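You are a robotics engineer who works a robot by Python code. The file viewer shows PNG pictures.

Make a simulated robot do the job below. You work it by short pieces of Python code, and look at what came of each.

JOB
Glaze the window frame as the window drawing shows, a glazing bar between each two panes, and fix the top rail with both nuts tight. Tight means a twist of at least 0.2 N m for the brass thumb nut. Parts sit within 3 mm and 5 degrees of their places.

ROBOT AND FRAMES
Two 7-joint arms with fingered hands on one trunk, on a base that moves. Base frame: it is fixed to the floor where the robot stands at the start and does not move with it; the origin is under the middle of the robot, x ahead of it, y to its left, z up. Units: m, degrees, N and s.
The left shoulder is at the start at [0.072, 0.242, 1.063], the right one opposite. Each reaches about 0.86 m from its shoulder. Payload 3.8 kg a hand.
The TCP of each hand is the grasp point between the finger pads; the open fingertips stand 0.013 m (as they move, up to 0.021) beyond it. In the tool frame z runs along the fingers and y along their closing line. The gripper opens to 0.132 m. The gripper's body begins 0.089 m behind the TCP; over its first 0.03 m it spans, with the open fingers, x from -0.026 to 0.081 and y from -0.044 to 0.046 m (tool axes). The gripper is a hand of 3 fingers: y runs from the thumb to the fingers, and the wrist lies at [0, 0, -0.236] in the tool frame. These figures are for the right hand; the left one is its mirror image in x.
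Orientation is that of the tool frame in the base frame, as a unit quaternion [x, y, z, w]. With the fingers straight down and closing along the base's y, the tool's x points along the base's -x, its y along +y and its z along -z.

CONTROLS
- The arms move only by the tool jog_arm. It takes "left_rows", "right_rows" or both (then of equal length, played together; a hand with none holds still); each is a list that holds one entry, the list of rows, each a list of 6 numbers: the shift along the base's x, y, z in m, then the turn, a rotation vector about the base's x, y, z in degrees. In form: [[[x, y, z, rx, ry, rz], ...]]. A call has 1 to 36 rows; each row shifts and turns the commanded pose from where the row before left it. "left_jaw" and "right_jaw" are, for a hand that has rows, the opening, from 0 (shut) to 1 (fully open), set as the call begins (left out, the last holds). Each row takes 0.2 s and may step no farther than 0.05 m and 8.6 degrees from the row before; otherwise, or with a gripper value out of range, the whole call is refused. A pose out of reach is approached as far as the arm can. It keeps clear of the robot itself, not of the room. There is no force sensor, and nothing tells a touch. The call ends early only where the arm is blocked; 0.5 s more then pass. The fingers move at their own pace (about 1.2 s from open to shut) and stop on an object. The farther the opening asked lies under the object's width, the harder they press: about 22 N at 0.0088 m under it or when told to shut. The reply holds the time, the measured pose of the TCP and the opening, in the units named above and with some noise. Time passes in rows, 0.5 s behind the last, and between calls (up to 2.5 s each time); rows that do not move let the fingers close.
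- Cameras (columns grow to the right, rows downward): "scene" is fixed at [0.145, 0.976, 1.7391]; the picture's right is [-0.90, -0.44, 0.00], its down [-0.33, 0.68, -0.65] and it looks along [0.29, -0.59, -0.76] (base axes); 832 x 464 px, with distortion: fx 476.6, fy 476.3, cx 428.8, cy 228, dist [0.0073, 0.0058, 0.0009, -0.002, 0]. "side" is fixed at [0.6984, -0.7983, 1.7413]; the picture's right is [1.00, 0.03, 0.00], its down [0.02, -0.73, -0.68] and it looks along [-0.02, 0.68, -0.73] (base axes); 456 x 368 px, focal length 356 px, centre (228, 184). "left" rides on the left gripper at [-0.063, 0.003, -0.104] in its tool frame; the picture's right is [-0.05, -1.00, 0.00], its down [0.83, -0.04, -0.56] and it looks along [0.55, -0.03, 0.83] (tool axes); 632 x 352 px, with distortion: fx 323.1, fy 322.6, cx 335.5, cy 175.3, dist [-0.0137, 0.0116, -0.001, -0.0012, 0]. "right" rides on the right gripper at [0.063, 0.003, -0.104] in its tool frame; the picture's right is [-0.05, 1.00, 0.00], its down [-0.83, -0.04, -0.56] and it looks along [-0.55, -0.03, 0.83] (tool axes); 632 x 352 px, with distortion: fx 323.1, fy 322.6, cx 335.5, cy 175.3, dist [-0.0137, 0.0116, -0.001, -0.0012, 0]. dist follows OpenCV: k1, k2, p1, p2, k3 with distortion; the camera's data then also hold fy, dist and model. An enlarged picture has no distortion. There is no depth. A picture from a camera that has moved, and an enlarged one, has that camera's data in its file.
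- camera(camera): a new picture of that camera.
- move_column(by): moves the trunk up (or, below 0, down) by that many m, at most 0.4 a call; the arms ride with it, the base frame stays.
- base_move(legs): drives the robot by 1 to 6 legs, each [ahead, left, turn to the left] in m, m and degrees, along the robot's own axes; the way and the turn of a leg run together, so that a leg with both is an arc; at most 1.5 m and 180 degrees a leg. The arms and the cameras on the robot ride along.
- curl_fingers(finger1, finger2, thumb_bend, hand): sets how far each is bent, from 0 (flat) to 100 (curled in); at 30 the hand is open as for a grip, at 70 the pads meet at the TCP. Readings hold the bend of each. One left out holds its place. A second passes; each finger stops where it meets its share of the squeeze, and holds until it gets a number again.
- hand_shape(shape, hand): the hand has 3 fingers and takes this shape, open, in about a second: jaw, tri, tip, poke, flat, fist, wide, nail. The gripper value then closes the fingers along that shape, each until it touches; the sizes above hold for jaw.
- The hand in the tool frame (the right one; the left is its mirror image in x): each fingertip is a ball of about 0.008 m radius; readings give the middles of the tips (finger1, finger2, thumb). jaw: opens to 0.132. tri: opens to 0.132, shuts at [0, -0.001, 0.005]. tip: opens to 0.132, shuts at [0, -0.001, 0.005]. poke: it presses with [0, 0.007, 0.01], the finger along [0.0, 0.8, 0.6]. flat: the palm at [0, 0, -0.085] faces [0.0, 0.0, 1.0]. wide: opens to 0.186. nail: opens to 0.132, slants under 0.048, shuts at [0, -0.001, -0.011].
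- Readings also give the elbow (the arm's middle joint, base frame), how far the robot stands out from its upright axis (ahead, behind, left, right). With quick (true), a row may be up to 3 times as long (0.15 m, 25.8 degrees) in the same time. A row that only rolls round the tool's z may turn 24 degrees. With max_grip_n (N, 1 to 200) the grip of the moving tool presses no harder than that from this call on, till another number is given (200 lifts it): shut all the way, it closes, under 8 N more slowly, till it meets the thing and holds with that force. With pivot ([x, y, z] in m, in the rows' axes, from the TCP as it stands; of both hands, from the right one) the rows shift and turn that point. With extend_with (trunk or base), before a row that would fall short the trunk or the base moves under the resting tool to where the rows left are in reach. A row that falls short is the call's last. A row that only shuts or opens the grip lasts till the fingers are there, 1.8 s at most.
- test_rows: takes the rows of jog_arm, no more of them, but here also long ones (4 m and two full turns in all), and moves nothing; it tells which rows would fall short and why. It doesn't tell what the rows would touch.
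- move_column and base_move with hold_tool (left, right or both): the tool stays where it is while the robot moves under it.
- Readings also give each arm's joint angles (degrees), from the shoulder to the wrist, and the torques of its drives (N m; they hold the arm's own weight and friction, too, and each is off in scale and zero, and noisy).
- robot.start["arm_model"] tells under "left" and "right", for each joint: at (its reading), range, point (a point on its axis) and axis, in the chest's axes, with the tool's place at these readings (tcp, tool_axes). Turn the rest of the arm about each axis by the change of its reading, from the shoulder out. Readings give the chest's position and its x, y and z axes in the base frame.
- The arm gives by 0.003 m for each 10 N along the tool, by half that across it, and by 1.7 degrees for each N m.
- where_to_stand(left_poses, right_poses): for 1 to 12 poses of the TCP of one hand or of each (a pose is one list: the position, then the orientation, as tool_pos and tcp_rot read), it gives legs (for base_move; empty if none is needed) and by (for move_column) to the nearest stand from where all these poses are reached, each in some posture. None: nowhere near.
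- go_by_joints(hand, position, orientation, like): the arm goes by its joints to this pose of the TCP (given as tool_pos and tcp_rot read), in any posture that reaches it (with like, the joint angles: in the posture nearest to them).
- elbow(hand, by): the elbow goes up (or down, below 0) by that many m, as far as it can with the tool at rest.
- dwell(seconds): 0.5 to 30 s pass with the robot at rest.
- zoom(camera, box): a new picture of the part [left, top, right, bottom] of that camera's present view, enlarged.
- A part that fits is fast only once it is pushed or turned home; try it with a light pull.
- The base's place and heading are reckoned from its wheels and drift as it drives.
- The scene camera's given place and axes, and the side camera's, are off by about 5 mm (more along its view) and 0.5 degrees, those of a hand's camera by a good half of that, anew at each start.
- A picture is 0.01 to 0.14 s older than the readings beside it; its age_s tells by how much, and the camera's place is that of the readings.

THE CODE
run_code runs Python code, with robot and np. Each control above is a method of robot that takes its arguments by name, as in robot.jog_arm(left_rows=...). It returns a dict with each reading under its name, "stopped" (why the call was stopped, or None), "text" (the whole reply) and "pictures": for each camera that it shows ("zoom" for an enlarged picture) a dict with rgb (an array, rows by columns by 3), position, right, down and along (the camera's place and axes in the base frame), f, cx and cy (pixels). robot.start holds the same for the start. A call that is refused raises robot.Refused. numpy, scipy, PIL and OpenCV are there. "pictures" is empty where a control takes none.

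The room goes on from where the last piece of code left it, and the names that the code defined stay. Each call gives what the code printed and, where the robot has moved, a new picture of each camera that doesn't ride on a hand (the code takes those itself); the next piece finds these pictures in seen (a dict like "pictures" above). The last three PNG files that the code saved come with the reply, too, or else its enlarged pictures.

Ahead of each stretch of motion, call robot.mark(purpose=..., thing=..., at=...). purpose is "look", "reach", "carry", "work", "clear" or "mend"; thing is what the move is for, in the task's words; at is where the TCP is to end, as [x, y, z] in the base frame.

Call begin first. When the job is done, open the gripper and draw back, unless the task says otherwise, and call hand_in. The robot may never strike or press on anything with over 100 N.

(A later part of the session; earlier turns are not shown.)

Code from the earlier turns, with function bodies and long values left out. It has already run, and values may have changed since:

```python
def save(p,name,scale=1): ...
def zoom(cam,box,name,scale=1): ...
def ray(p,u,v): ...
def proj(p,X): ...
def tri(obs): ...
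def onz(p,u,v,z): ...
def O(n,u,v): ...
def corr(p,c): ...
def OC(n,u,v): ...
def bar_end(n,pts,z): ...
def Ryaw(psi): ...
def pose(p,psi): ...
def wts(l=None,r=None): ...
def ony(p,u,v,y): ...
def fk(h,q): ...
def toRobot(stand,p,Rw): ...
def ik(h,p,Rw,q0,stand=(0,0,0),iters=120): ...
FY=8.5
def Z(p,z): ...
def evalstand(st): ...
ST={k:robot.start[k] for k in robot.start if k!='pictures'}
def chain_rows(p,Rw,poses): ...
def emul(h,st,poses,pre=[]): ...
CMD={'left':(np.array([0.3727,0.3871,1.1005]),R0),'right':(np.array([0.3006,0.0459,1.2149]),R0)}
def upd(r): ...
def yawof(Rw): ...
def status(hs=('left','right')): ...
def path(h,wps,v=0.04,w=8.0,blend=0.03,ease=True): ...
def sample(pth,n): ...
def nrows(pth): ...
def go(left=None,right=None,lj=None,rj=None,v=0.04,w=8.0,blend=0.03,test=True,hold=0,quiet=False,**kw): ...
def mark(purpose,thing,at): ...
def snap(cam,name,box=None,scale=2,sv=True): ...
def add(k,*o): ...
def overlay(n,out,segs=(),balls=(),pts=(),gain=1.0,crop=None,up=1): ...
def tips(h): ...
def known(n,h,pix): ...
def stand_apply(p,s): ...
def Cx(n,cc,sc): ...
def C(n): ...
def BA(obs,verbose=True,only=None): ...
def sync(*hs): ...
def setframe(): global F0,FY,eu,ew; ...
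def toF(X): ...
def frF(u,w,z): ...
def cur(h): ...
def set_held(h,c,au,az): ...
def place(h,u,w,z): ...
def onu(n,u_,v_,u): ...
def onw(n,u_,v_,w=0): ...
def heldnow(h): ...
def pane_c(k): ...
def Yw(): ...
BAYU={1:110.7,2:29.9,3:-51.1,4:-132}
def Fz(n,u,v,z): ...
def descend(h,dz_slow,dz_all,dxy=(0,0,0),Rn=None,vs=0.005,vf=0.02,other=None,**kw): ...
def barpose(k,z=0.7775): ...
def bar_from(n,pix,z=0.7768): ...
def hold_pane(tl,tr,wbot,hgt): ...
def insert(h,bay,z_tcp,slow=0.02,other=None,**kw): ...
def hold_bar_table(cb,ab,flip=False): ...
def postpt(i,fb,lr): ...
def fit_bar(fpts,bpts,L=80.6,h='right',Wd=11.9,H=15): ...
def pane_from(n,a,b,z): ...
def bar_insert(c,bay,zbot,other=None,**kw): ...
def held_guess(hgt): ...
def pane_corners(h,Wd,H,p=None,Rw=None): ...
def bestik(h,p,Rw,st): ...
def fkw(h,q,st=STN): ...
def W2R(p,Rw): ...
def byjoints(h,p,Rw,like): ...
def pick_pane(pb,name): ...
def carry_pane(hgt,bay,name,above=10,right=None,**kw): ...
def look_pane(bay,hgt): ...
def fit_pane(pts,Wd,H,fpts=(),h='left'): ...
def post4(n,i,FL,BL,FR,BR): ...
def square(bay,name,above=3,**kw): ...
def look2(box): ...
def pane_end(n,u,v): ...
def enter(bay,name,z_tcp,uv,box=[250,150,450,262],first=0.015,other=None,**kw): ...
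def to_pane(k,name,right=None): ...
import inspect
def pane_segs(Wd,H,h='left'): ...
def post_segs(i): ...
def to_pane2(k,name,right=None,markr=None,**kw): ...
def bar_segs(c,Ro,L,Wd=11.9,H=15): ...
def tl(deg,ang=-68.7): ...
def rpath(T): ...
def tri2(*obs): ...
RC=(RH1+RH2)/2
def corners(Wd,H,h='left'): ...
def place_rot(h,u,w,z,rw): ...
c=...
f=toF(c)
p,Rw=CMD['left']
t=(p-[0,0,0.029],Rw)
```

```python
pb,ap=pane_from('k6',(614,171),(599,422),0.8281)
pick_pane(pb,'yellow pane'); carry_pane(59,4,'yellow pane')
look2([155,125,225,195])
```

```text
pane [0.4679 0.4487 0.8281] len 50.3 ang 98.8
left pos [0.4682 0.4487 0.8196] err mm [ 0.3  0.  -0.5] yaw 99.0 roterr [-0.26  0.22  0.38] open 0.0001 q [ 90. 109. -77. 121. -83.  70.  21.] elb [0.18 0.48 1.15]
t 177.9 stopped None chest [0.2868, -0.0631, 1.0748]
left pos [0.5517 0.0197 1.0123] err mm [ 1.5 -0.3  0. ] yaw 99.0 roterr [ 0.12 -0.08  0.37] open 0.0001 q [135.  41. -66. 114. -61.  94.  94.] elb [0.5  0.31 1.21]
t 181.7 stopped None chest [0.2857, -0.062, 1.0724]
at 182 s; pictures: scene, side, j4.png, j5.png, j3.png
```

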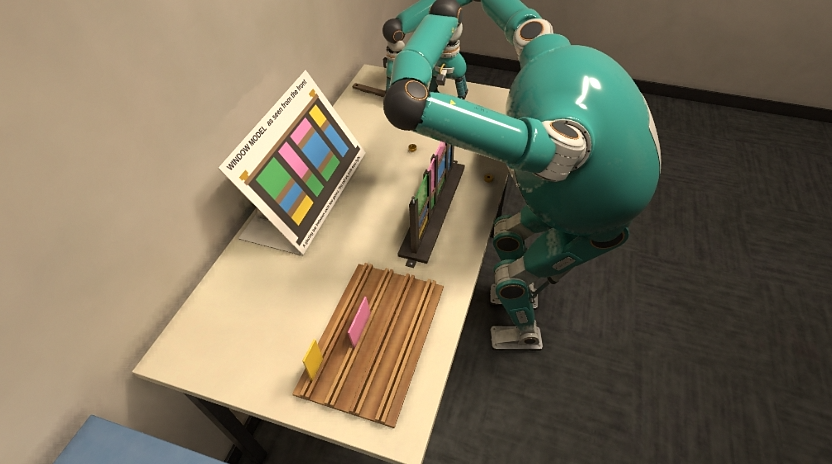

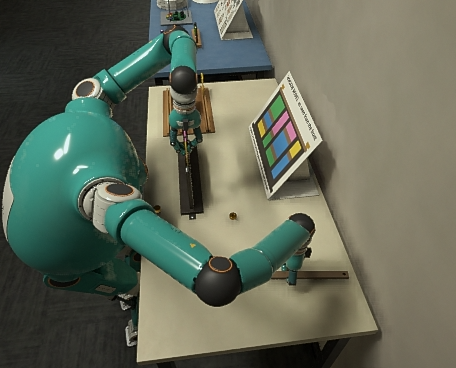

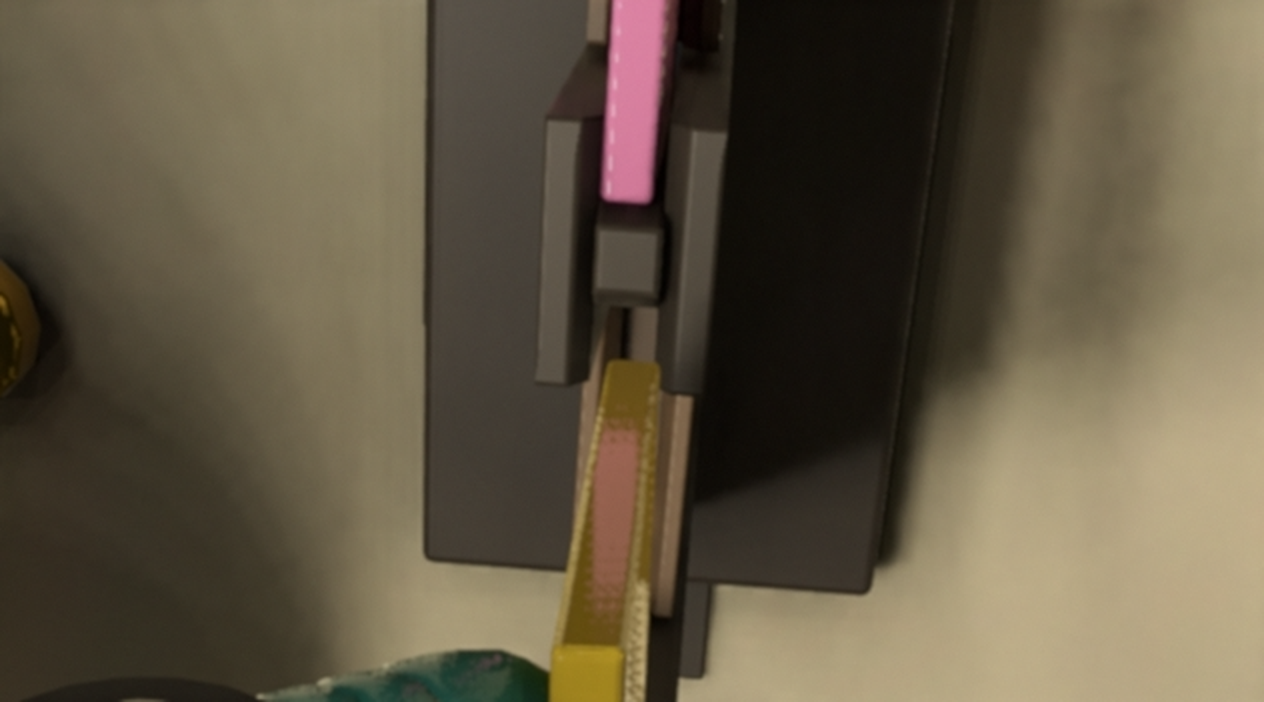

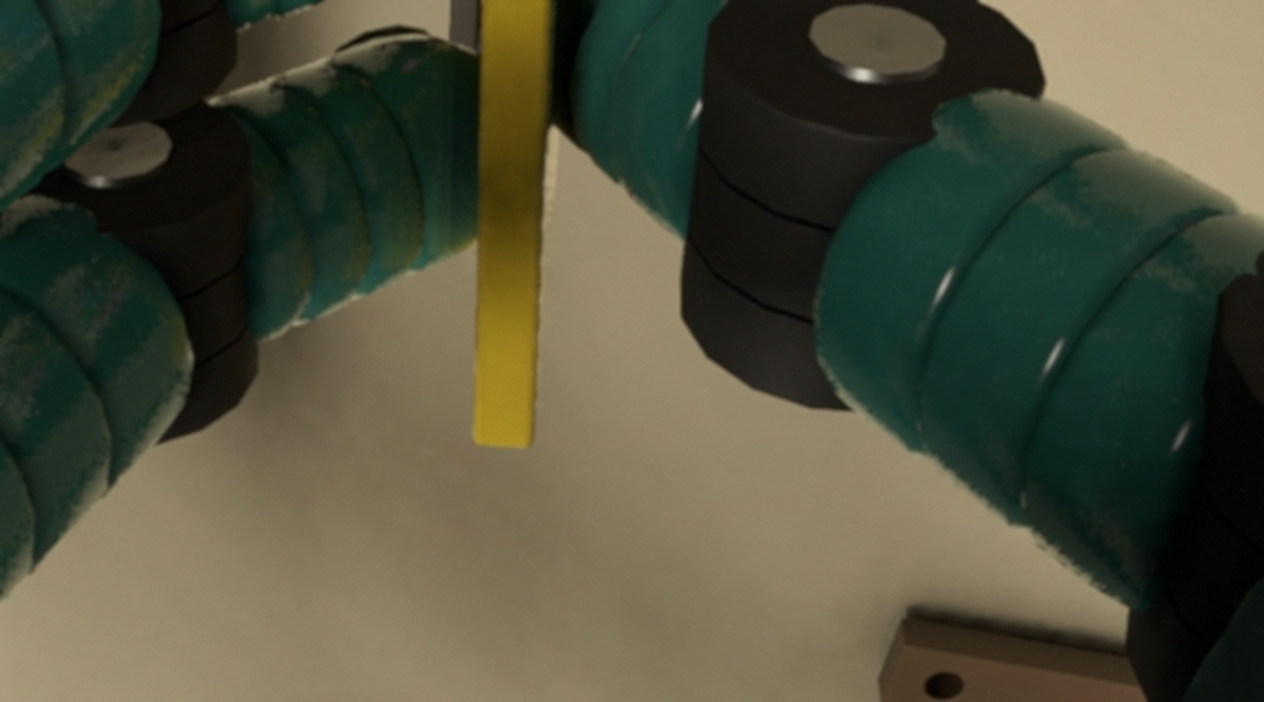

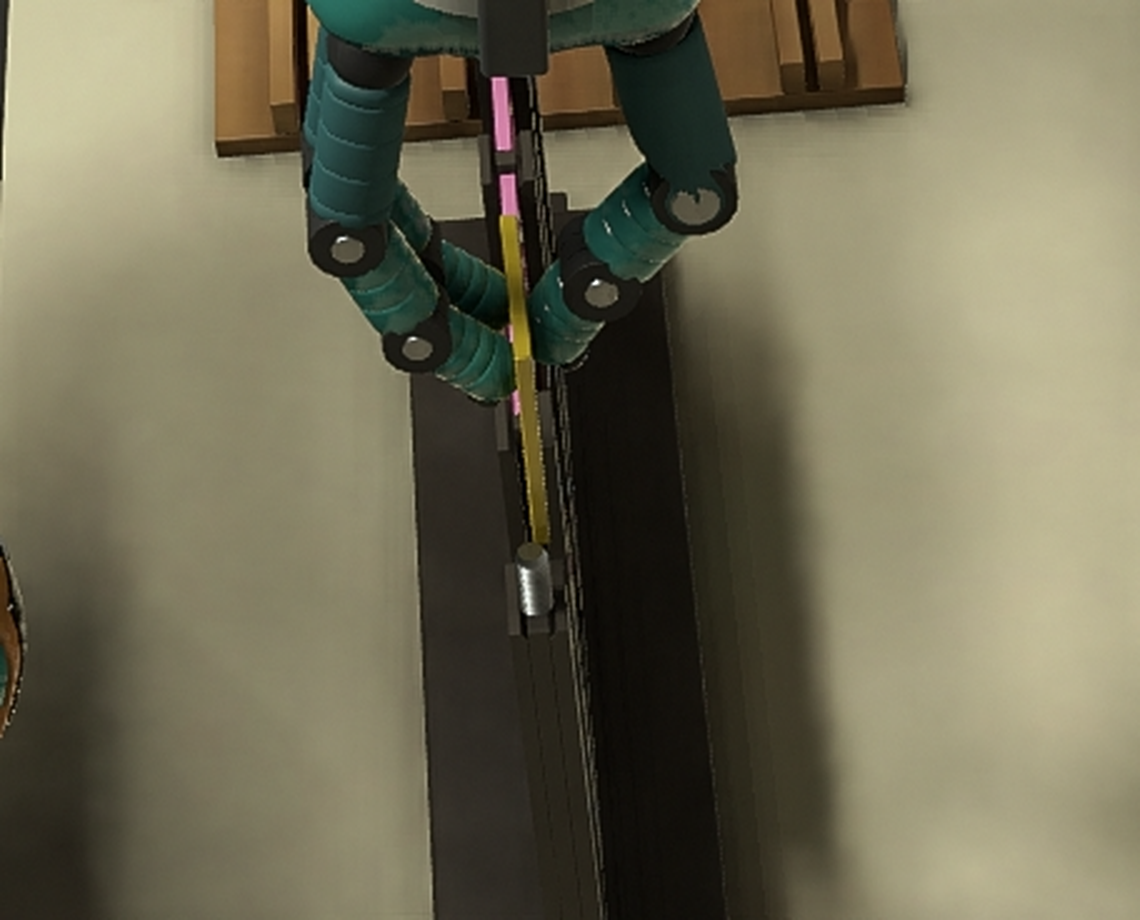

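```python
c=fit_pane([('j4',634,362,(1,0)),('j4',588,645,(1,1)),('j5',502,447,(-1,1)),('j3',509,215,(1,1)),('j3',522,358,(-1,1)),('j3',541,543,(-1,0))],50,59,post4('j4',4,(548,120),(726,131),(535,383),(705,394)))
corners(50,59)
square(4,'yellow pane',above=2.5); look2([155,125,225,195])
```

```text
cam shift [ 0.8 -0.1 -0.2] rms 0.64 bottom centre [-131.92    1.9   963.05] +-u 0.20 rot(w,u,z) [0.06 0.54 1.22] in tool [-0.5 -3.3 49.1]
(1, 0) [-106.9    1.4  963.1]
(1, 1) [-107.     1.9 1022.1]
(-1, 0) [-156.9    2.4  963. ]
(-1, 1) [-157.    3. 1022.]
left pos [0.5486 0.0192 1.0023] err mm [-0.8 -0.1 -0.7] yaw 97.7 roterr [-0.44  0.27 -0.15] open 0.0001 q [134.  42. -67. 116. -62.  93.  93.] elb [0.5  0.32 1.21]
t 182.4 stopped None chest [0.2857, -0.0622, 1.0724]
at 182 s; pictures: scene, side, j4.png, j5.png, j3.png
```

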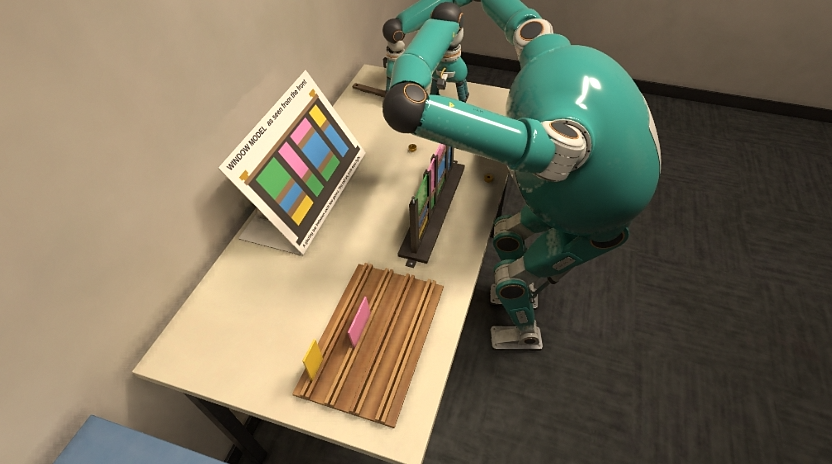

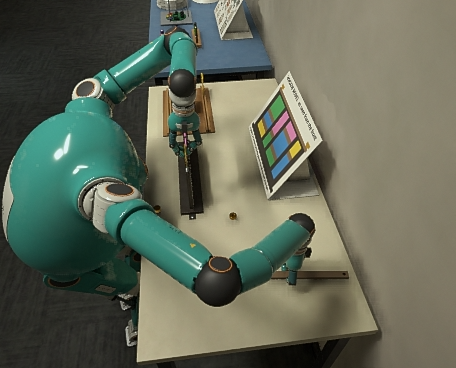

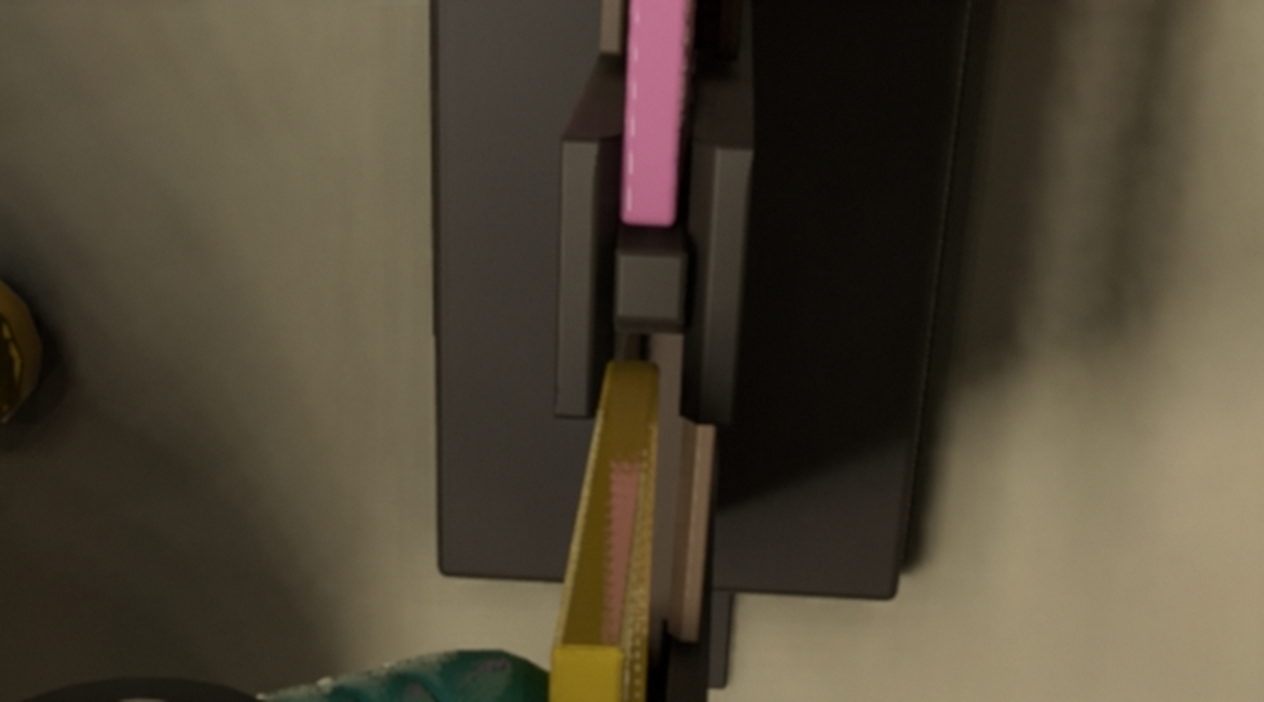

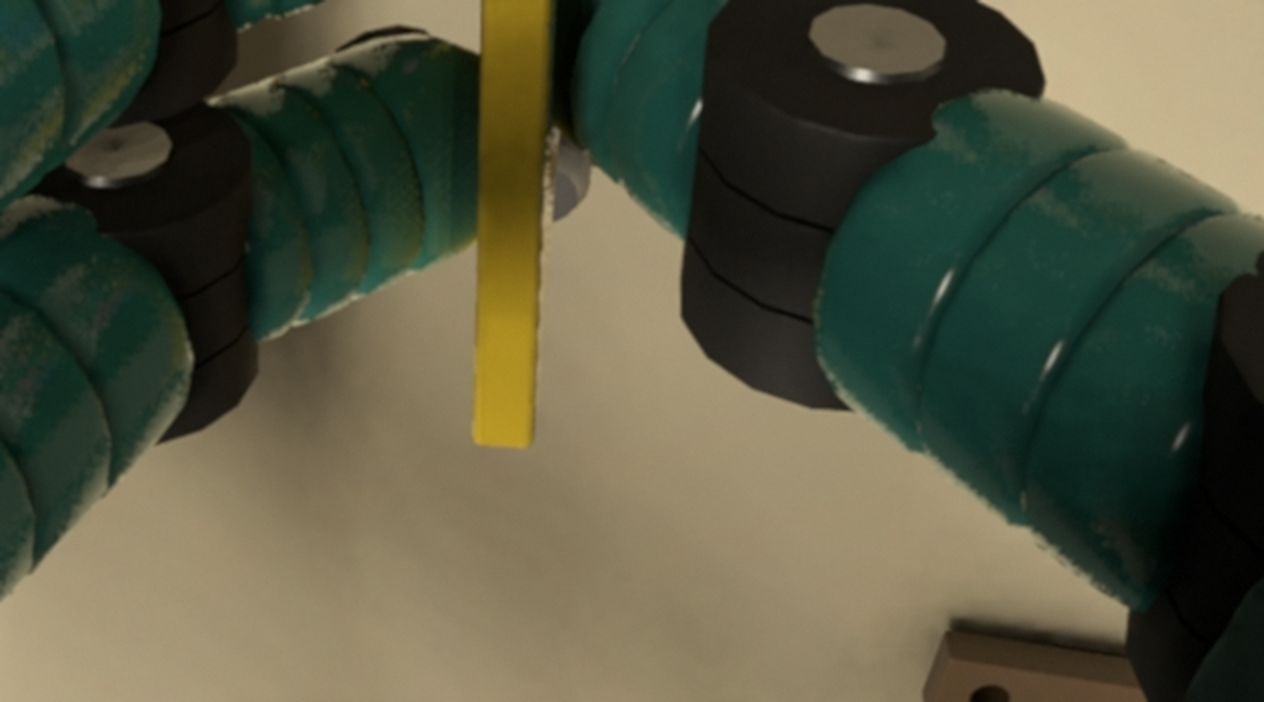

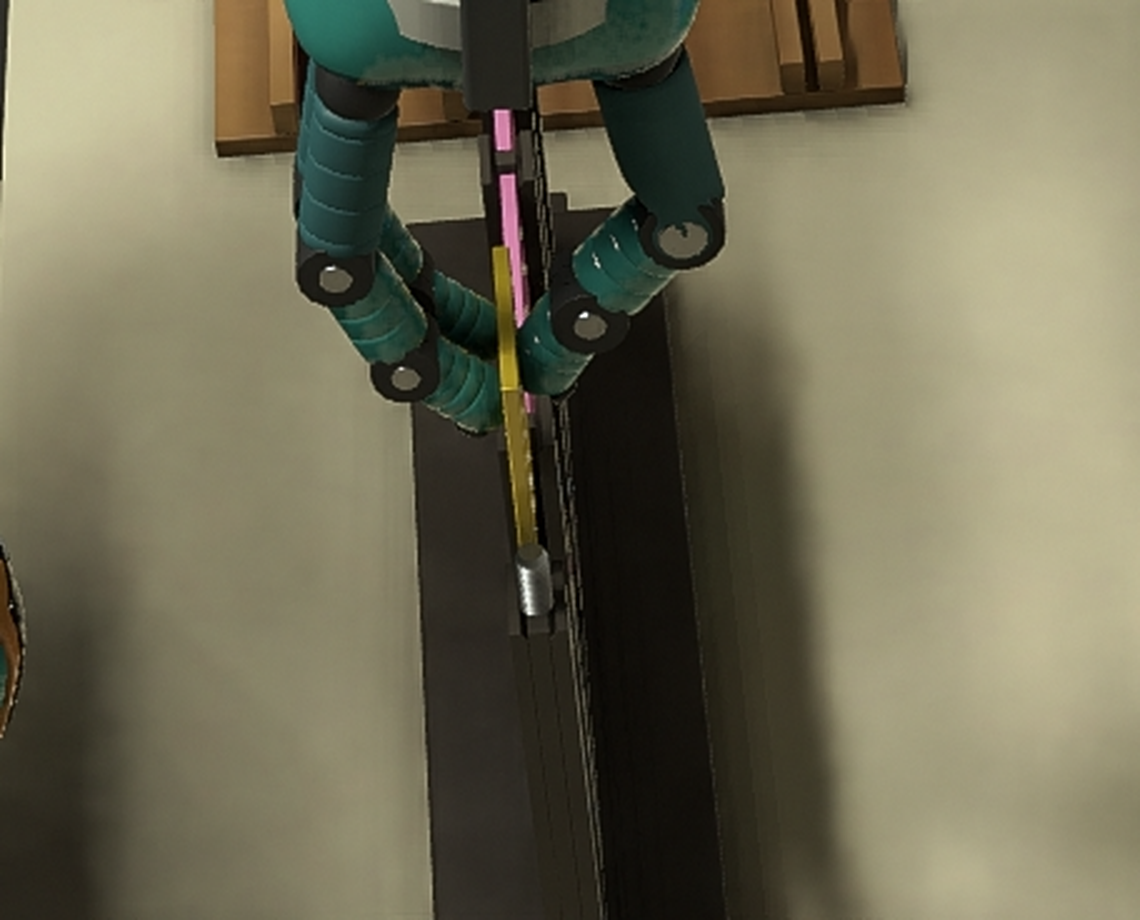

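```python
c=fit_pane([('j4',633,362,(1,0)),('j4',588,645,(1,1)),('j5',502,447,(-1,1)),('j3',501,248,(1,1)),('j3',509,389,(-1,1))],50,59,post4('j4',4,(563,140),(753,149),(554,416),(733,425)))
corners(50,59); f=toF(c)
def enter2(bay,name,z_tcp,uv,box=[250,150,450,262],first=0.010):
    e0=pane_end('j5',*uv); mark('carry',name,Z(CMD['left'][0],z_tcp))
    CMD['left']=cur('left'); zb=heldnow('left')[0][2]*1000
    p,Rn=place('left',BAYU[bay],0,zb); d=p-CMD['left'][0]; print('corr',toF(p)-toF(CMD['left'][0]))
    descend('left',first,first,dxy=d,Rn=Rn,vs=0.0033)
    snap('left','j5',box,2); e1=pane_end('j5',*uv); print('pane end',e0,e1)
    if abs(e1-e0)>10: print('SHIFTED, stopping'); return False
    go(left=[(Z(CMD['left'][0],z_tcp),CMD['left'][1])],v=0.012); return True
if abs(f[0]-BAYU[4])<1.0 and abs(f[1])<1.5:
    ok=enter2(4,'yellow pane',0.9685,(502,447))
    snap('left','j6',[220,0,450,250],2); snap('side','j3',[155,125,225,195],2)
```

```text
cam shift [ 1.1 -0.3 -1. ] rms 0.63 bottom centre [-132.14   -1.02  953.38] +-u 0.21 rot(w,u,z) [-0.44  0.26 -0.03] in tool [-0.7 -3.3 48.8]
(1, 0) [-107.1   -1.   953.2]
(1, 1) [-106.7   -0.7 1012.2]
(-1, 0) [-157.1   -1.   953.6]
(-1, 1) [-156.7   -0.8 1012.6]
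corr [-0.2338  0.7948 -0.0072]
left pos [0.5499 0.0198 0.994 ] err mm [0.5 0.7 1.7] yaw 97.8 roterr [ 0.28 -0.    0.11] open 0.0001 q [133.  41. -68. 117. -63.  93.  94.] elb [0.51 0.32 1.2 ]
t 183.5 stopped None chest [0.2857, -0.0621, 1.0724]
[13.0, 4.44, 5.62, -1.65, 0.01, -0.09, -0.23]
pane end 448 448
left pos [0.5486 0.0202 0.9696] err mm [-0.8  1.1  1.1] yaw 97.8 roterr [0.35 0.08 0.02] open 0.0001 q [131.  40. -69. 119. -66.  91.  95.] elb [0.51 0.32 1.19]
t 184.4 stopped None chest [0.2856, -0.0622, 1.0724]
at 184 s; pictures: scene, side, j5.png, j6.png, j3.png
```

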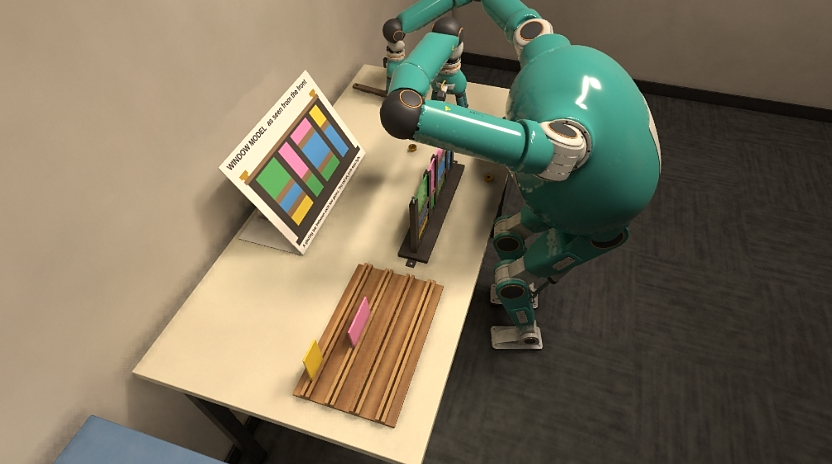

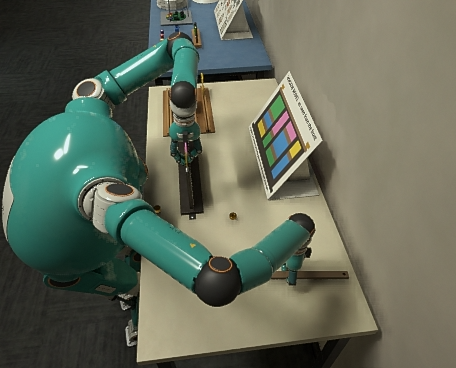

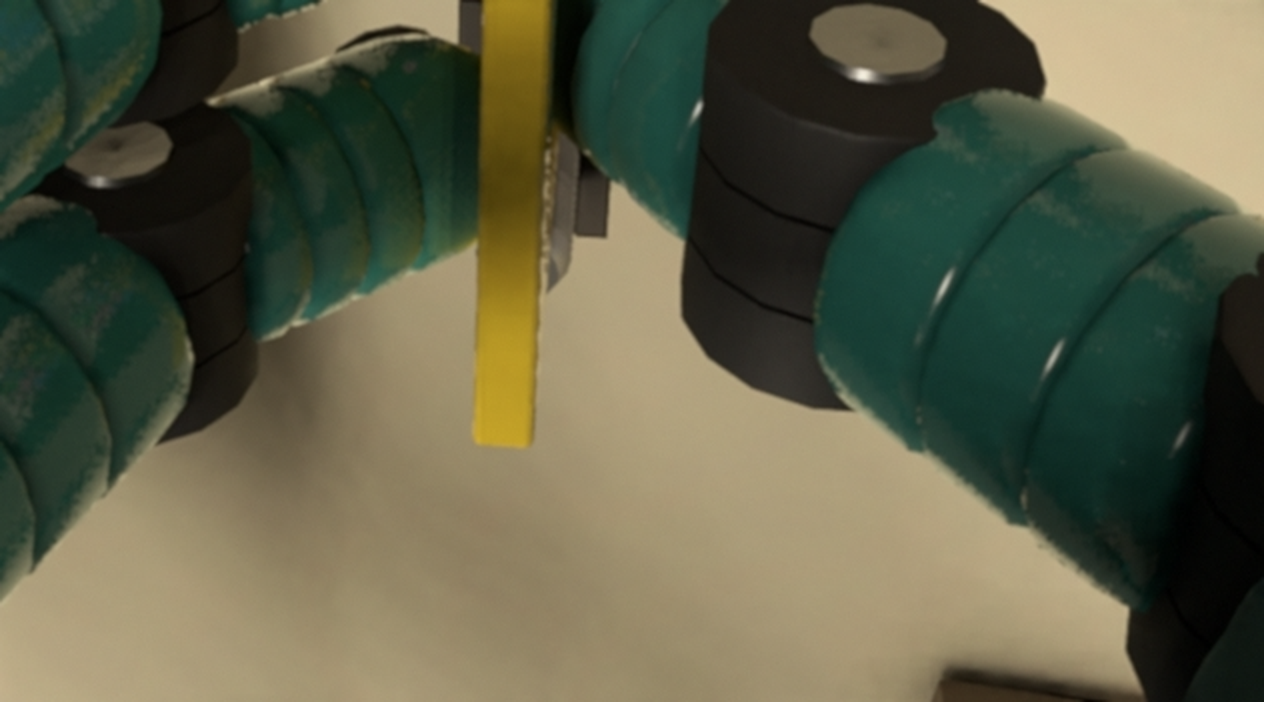

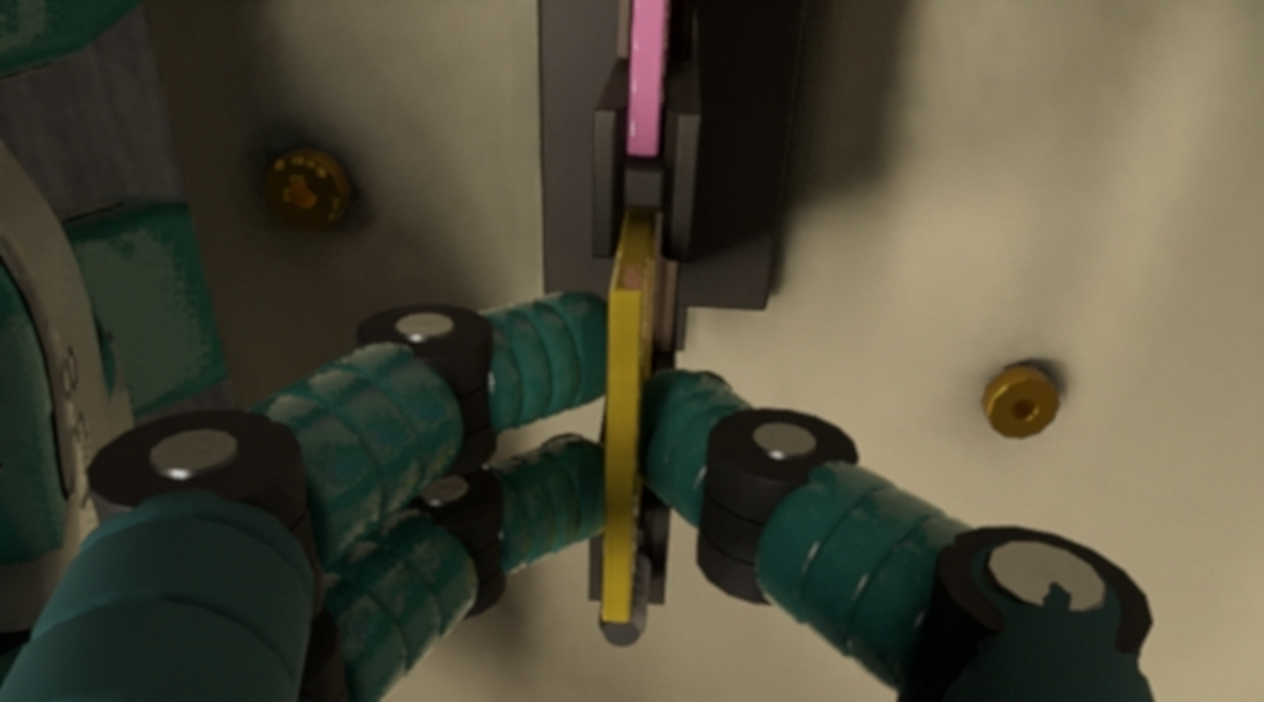

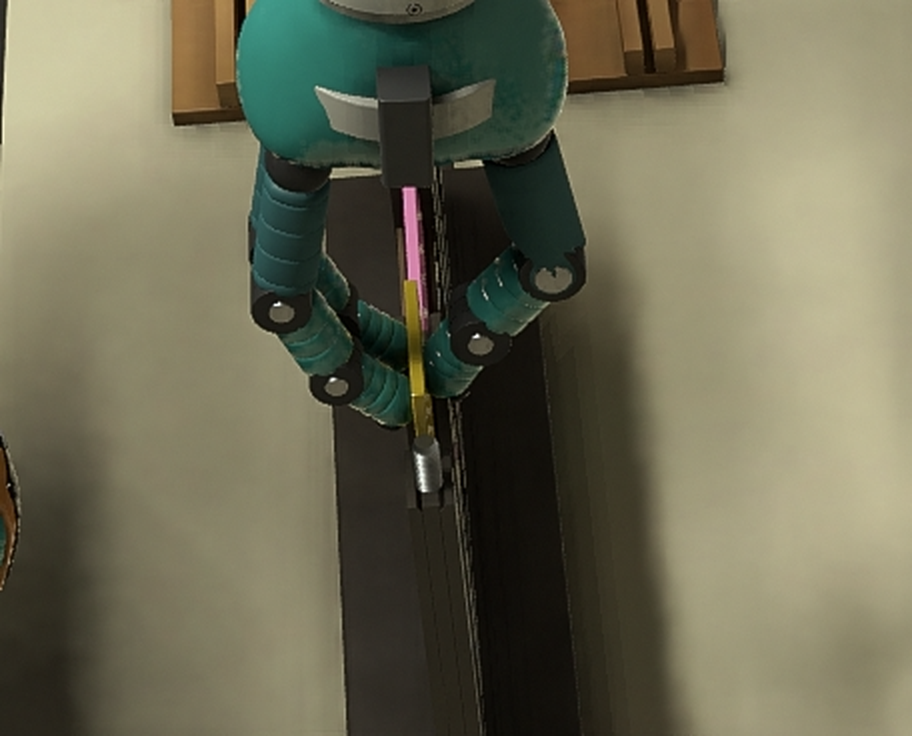

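```python
sync('left'); mark('clear','yellow pane',CMD['left'][0]); go(left=[],lj=0.16,hold=1)
snap('left','j6',[220,0,450,250],2); snap('scene','s1',[215,65,475,275],2); snap('right','k1',None,2)
```

```text
left pos [0.5485 0.0201 0.9698] err mm [-0.1 -0.1  0.2] yaw 97.7 roterr [ 0.27 -0.   -0.05] open 0.0199 q [131.  40. -69. 119. -66.  91.  95.] elb [0.51 0.32 1.19]
t 185.6 stopped None chest [0.2856, -0.0622, 1.0724]
at 186 s; pictures: scene, side, j6.png, s1.png, k1.png
```

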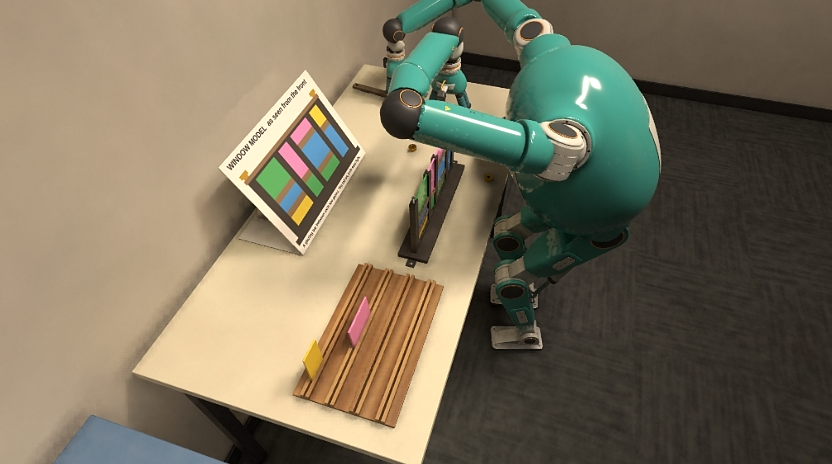

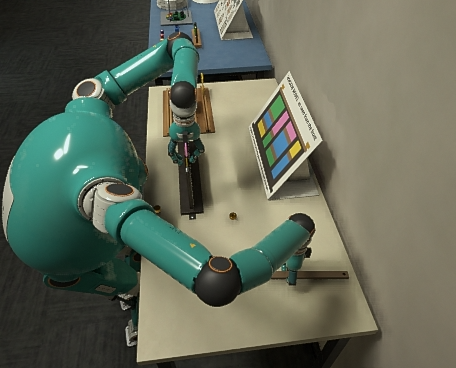

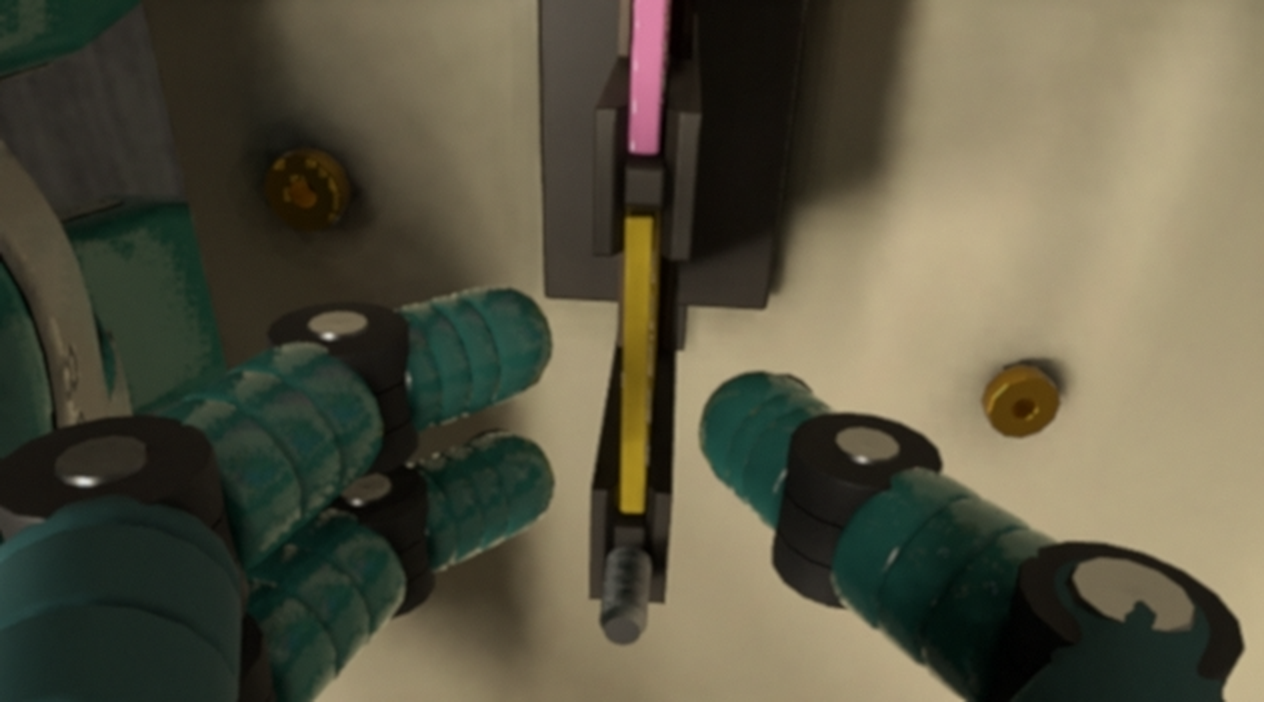

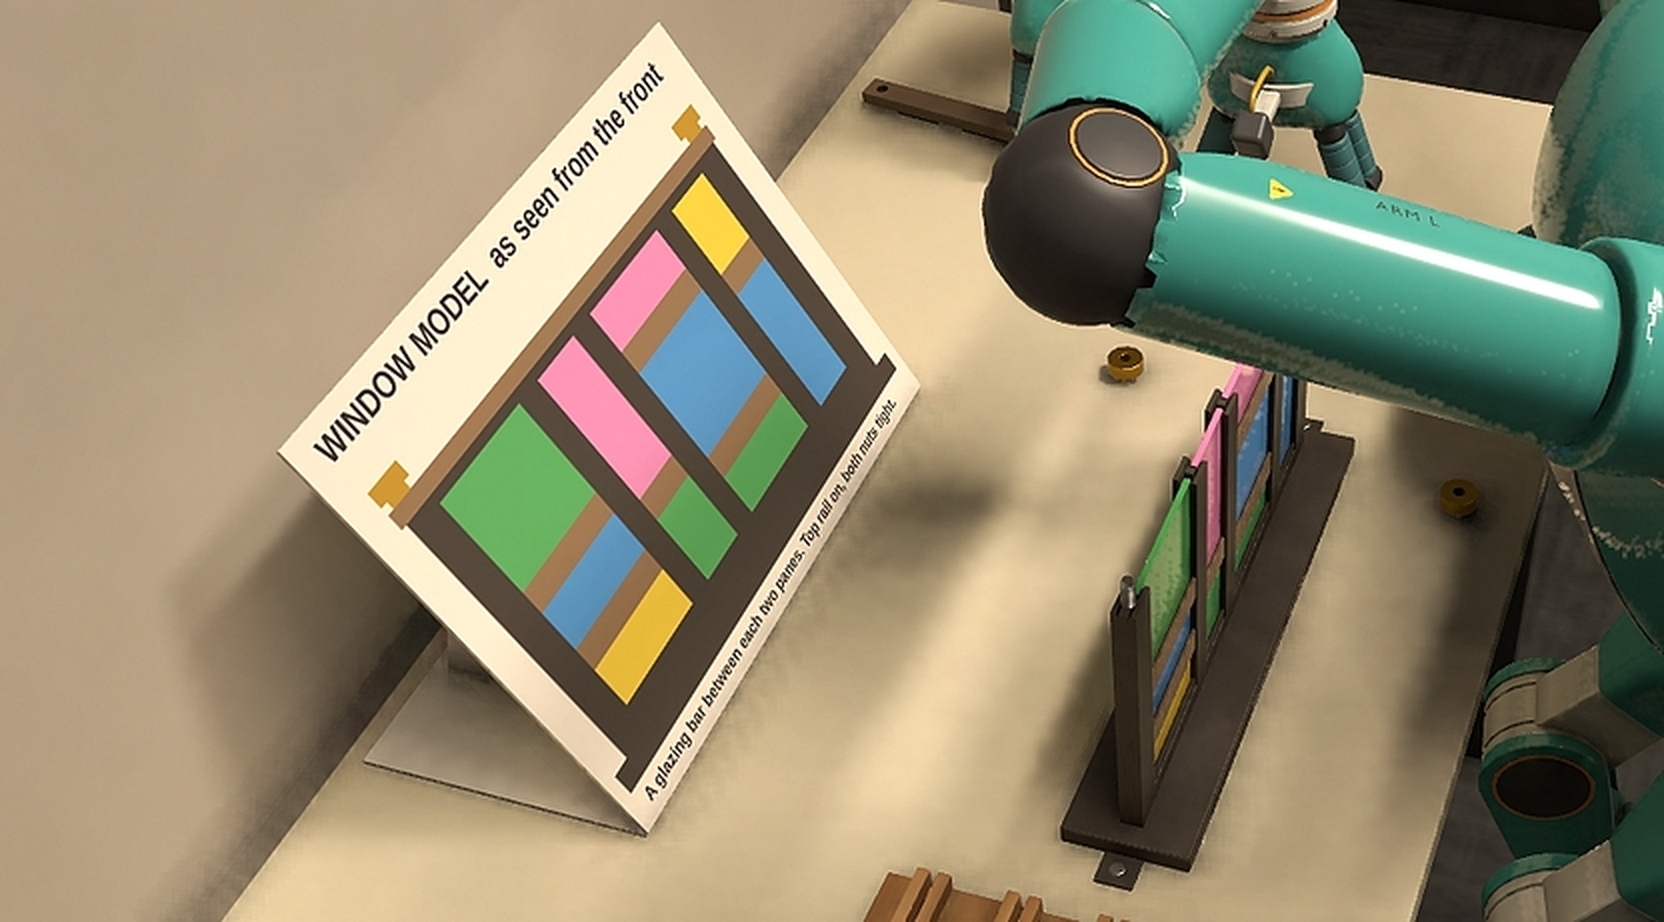

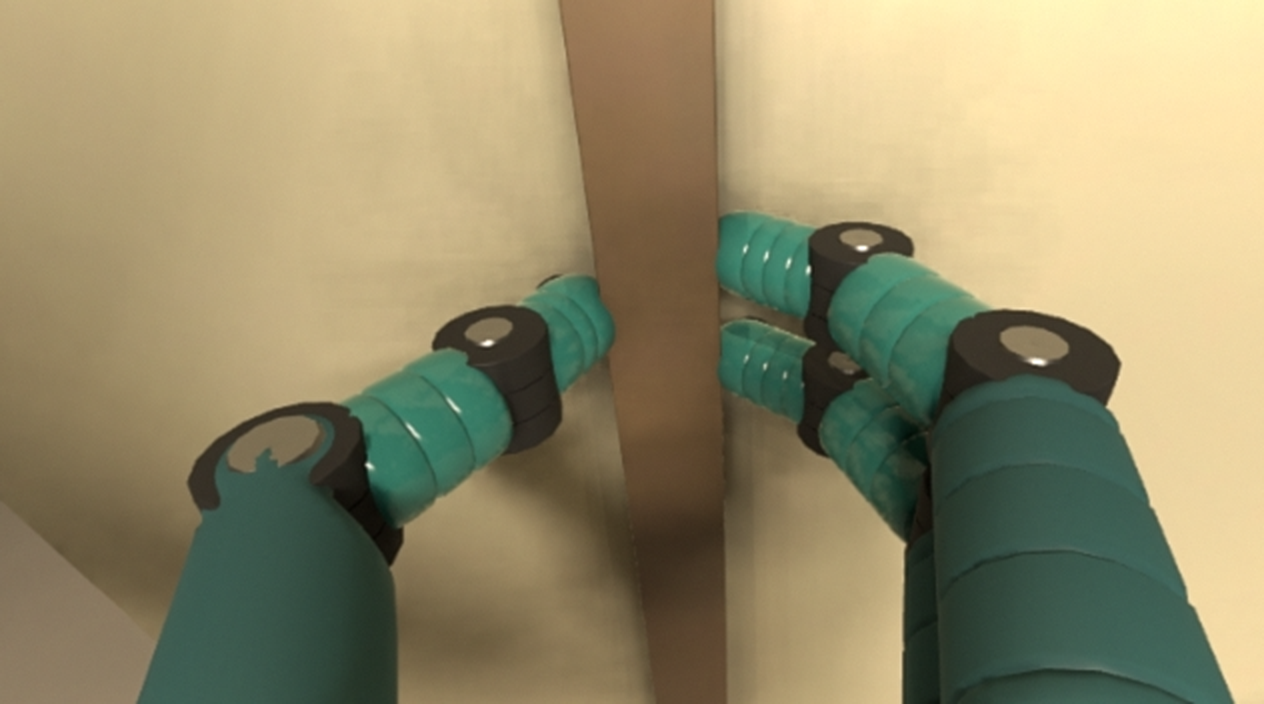

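```python
src=inspect.getsource(go).replace("quiet=False,**kw","quiet=False,stretch=True,**kw").replace("m=n if nrows(pth[h])>0.5*n else nrows(pth[h])","m=n if (stretch and nrows(pth[h])>0.5*n) else nrows(pth[h])")
exec(src,globals())
snap('side','r2',[286,250,356,300],2.5); snap('scene','r3',[345,72,445,118],2,sv=False)
f=lambda u,v:onz(*OC('k1',u,v),0.7767)
a=(f(559,0)+f(713,0))/2; b=(f(656,703)+f(727,703))/2; d=(b-a)/np.linalg.norm(b-a); ang=np.degrees(np.arctan2(d[1],d[0]))
cc=a+d*((RC-a)@d); print(a,b,ang,cc,cur('right')[0],np.linalg.norm(f(559,0)-f(713,0)))
set_held('right',cc-[0,0,0.010],-d,np.array([0,0,1.]))
t=place('right',0,0,972.5); print(t[0],yawof(t[1]))
sync('right'); pr,Rr=CMD['right']; pl=CMD['left'][0]
rp=[(Z(pr,0.83),Rr),(np.array([0.80,-0.21,1.0]),Ryaw(-25)),(np.array([0.63,-0.01,1.018]),Ryaw(-72)),(Z(t[0],1.012),t[1]),t]
LP=(frF(190,-28,1060),Ryaw(FY))
lp=[(Z(pl,1.02),Yw()),LP]
go(left=lp,right=rp,stretch=False,v=0.036,w=7,blend=0.024,test='only')
```

```text
[ 0.8151 -0.2686  0.7767] [ 1.0005 -0.2633  0.7767] 1.6491942019956456 [ 0.869  -0.2671  0.7767] [ 0.868  -0.2684  0.777 ] 0.021131376624031046
held: at [-463.8  272.   766.7] rot(w,u,z) [ 0.    0.   82.98] in tool mm [-1.1  1.4 10.3]
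[0.5287 0.1513 0.9828] -81.8466735676083
ok 21
at 186 s; pictures: scene, side, r2.png
```

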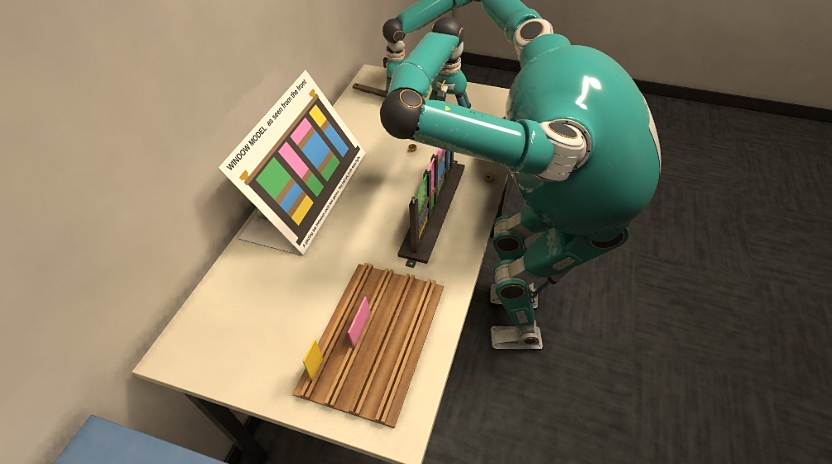

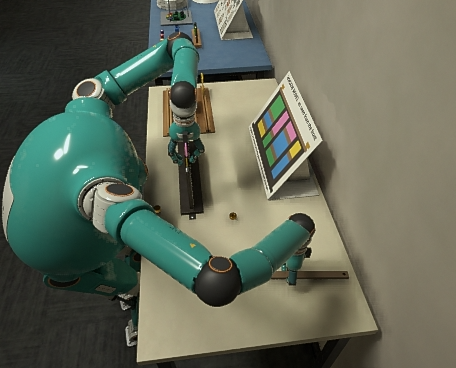

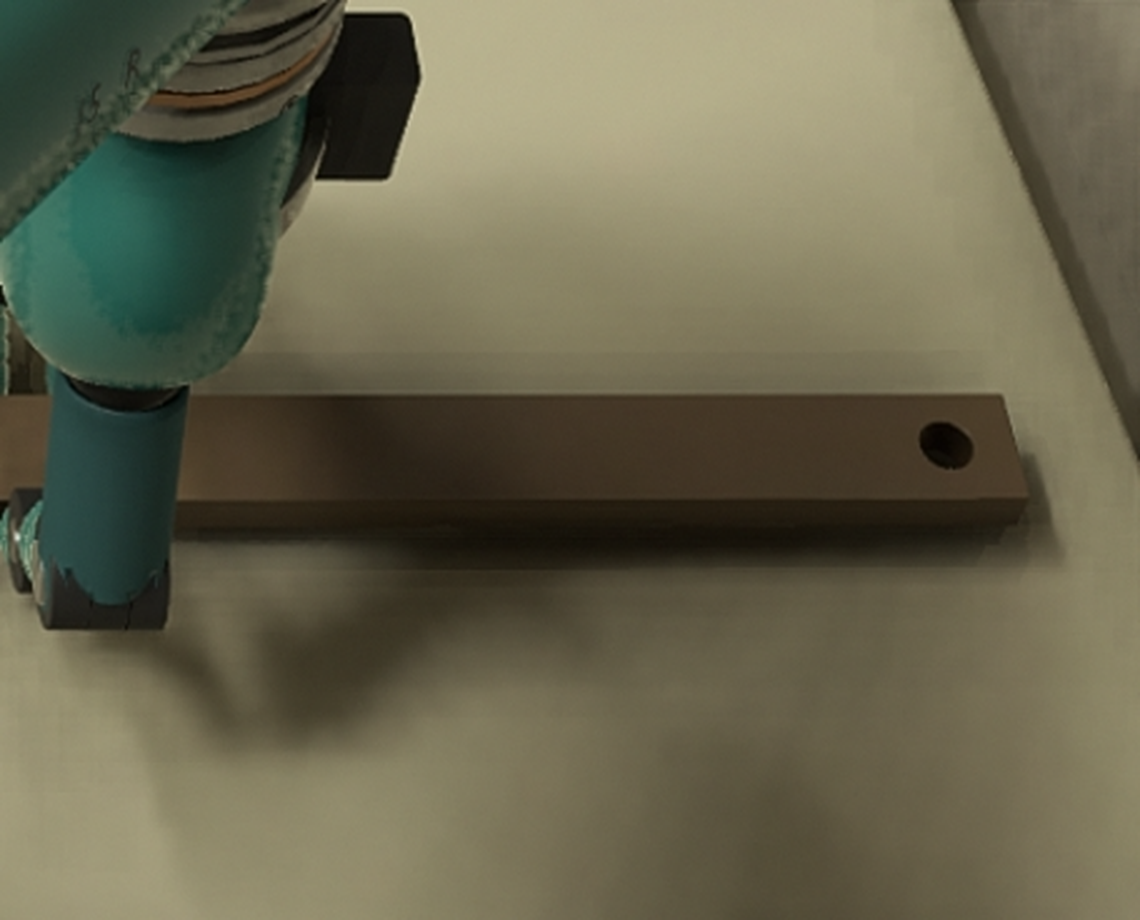

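```python
t=place('right',0,0,977.5); rp[-1]=t
mark('carry','top rail',t[0])
go(left=lp,right=rp,stretch=False,v=0.036,w=7,blend=0.024,hold=1)
snap('left','l1',None,2); snap('right','k1',None,2); snap('left','l2',[280,0,440,90],2)
```

```text
left pos [0.4749 0.3344 1.0595] err mm [ 1.   0.4 -0.5] yaw 9.2 roterr [-0.11 -0.12  0.5 ] open 0.0204 q [111.  99. -46. 122. -57. 110. -44.] elb [0.23 0.48 1.18]
right pos [0.5312 0.1538 0.9862] err mm [ 2.5  2.5 -1.6] yaw -81.9 roterr [-0.02  0.42 -0.09] open 0.0181 q [142.  28. -80.  98. 117. -84. 114.] elb [ 0.66 -0.11  1.23]
t 190.3 stopped None chest [0.2854, -0.0618, 1.0766]
at 190 s; pictures: scene, side, l1.png, k1.png, l2.png
```

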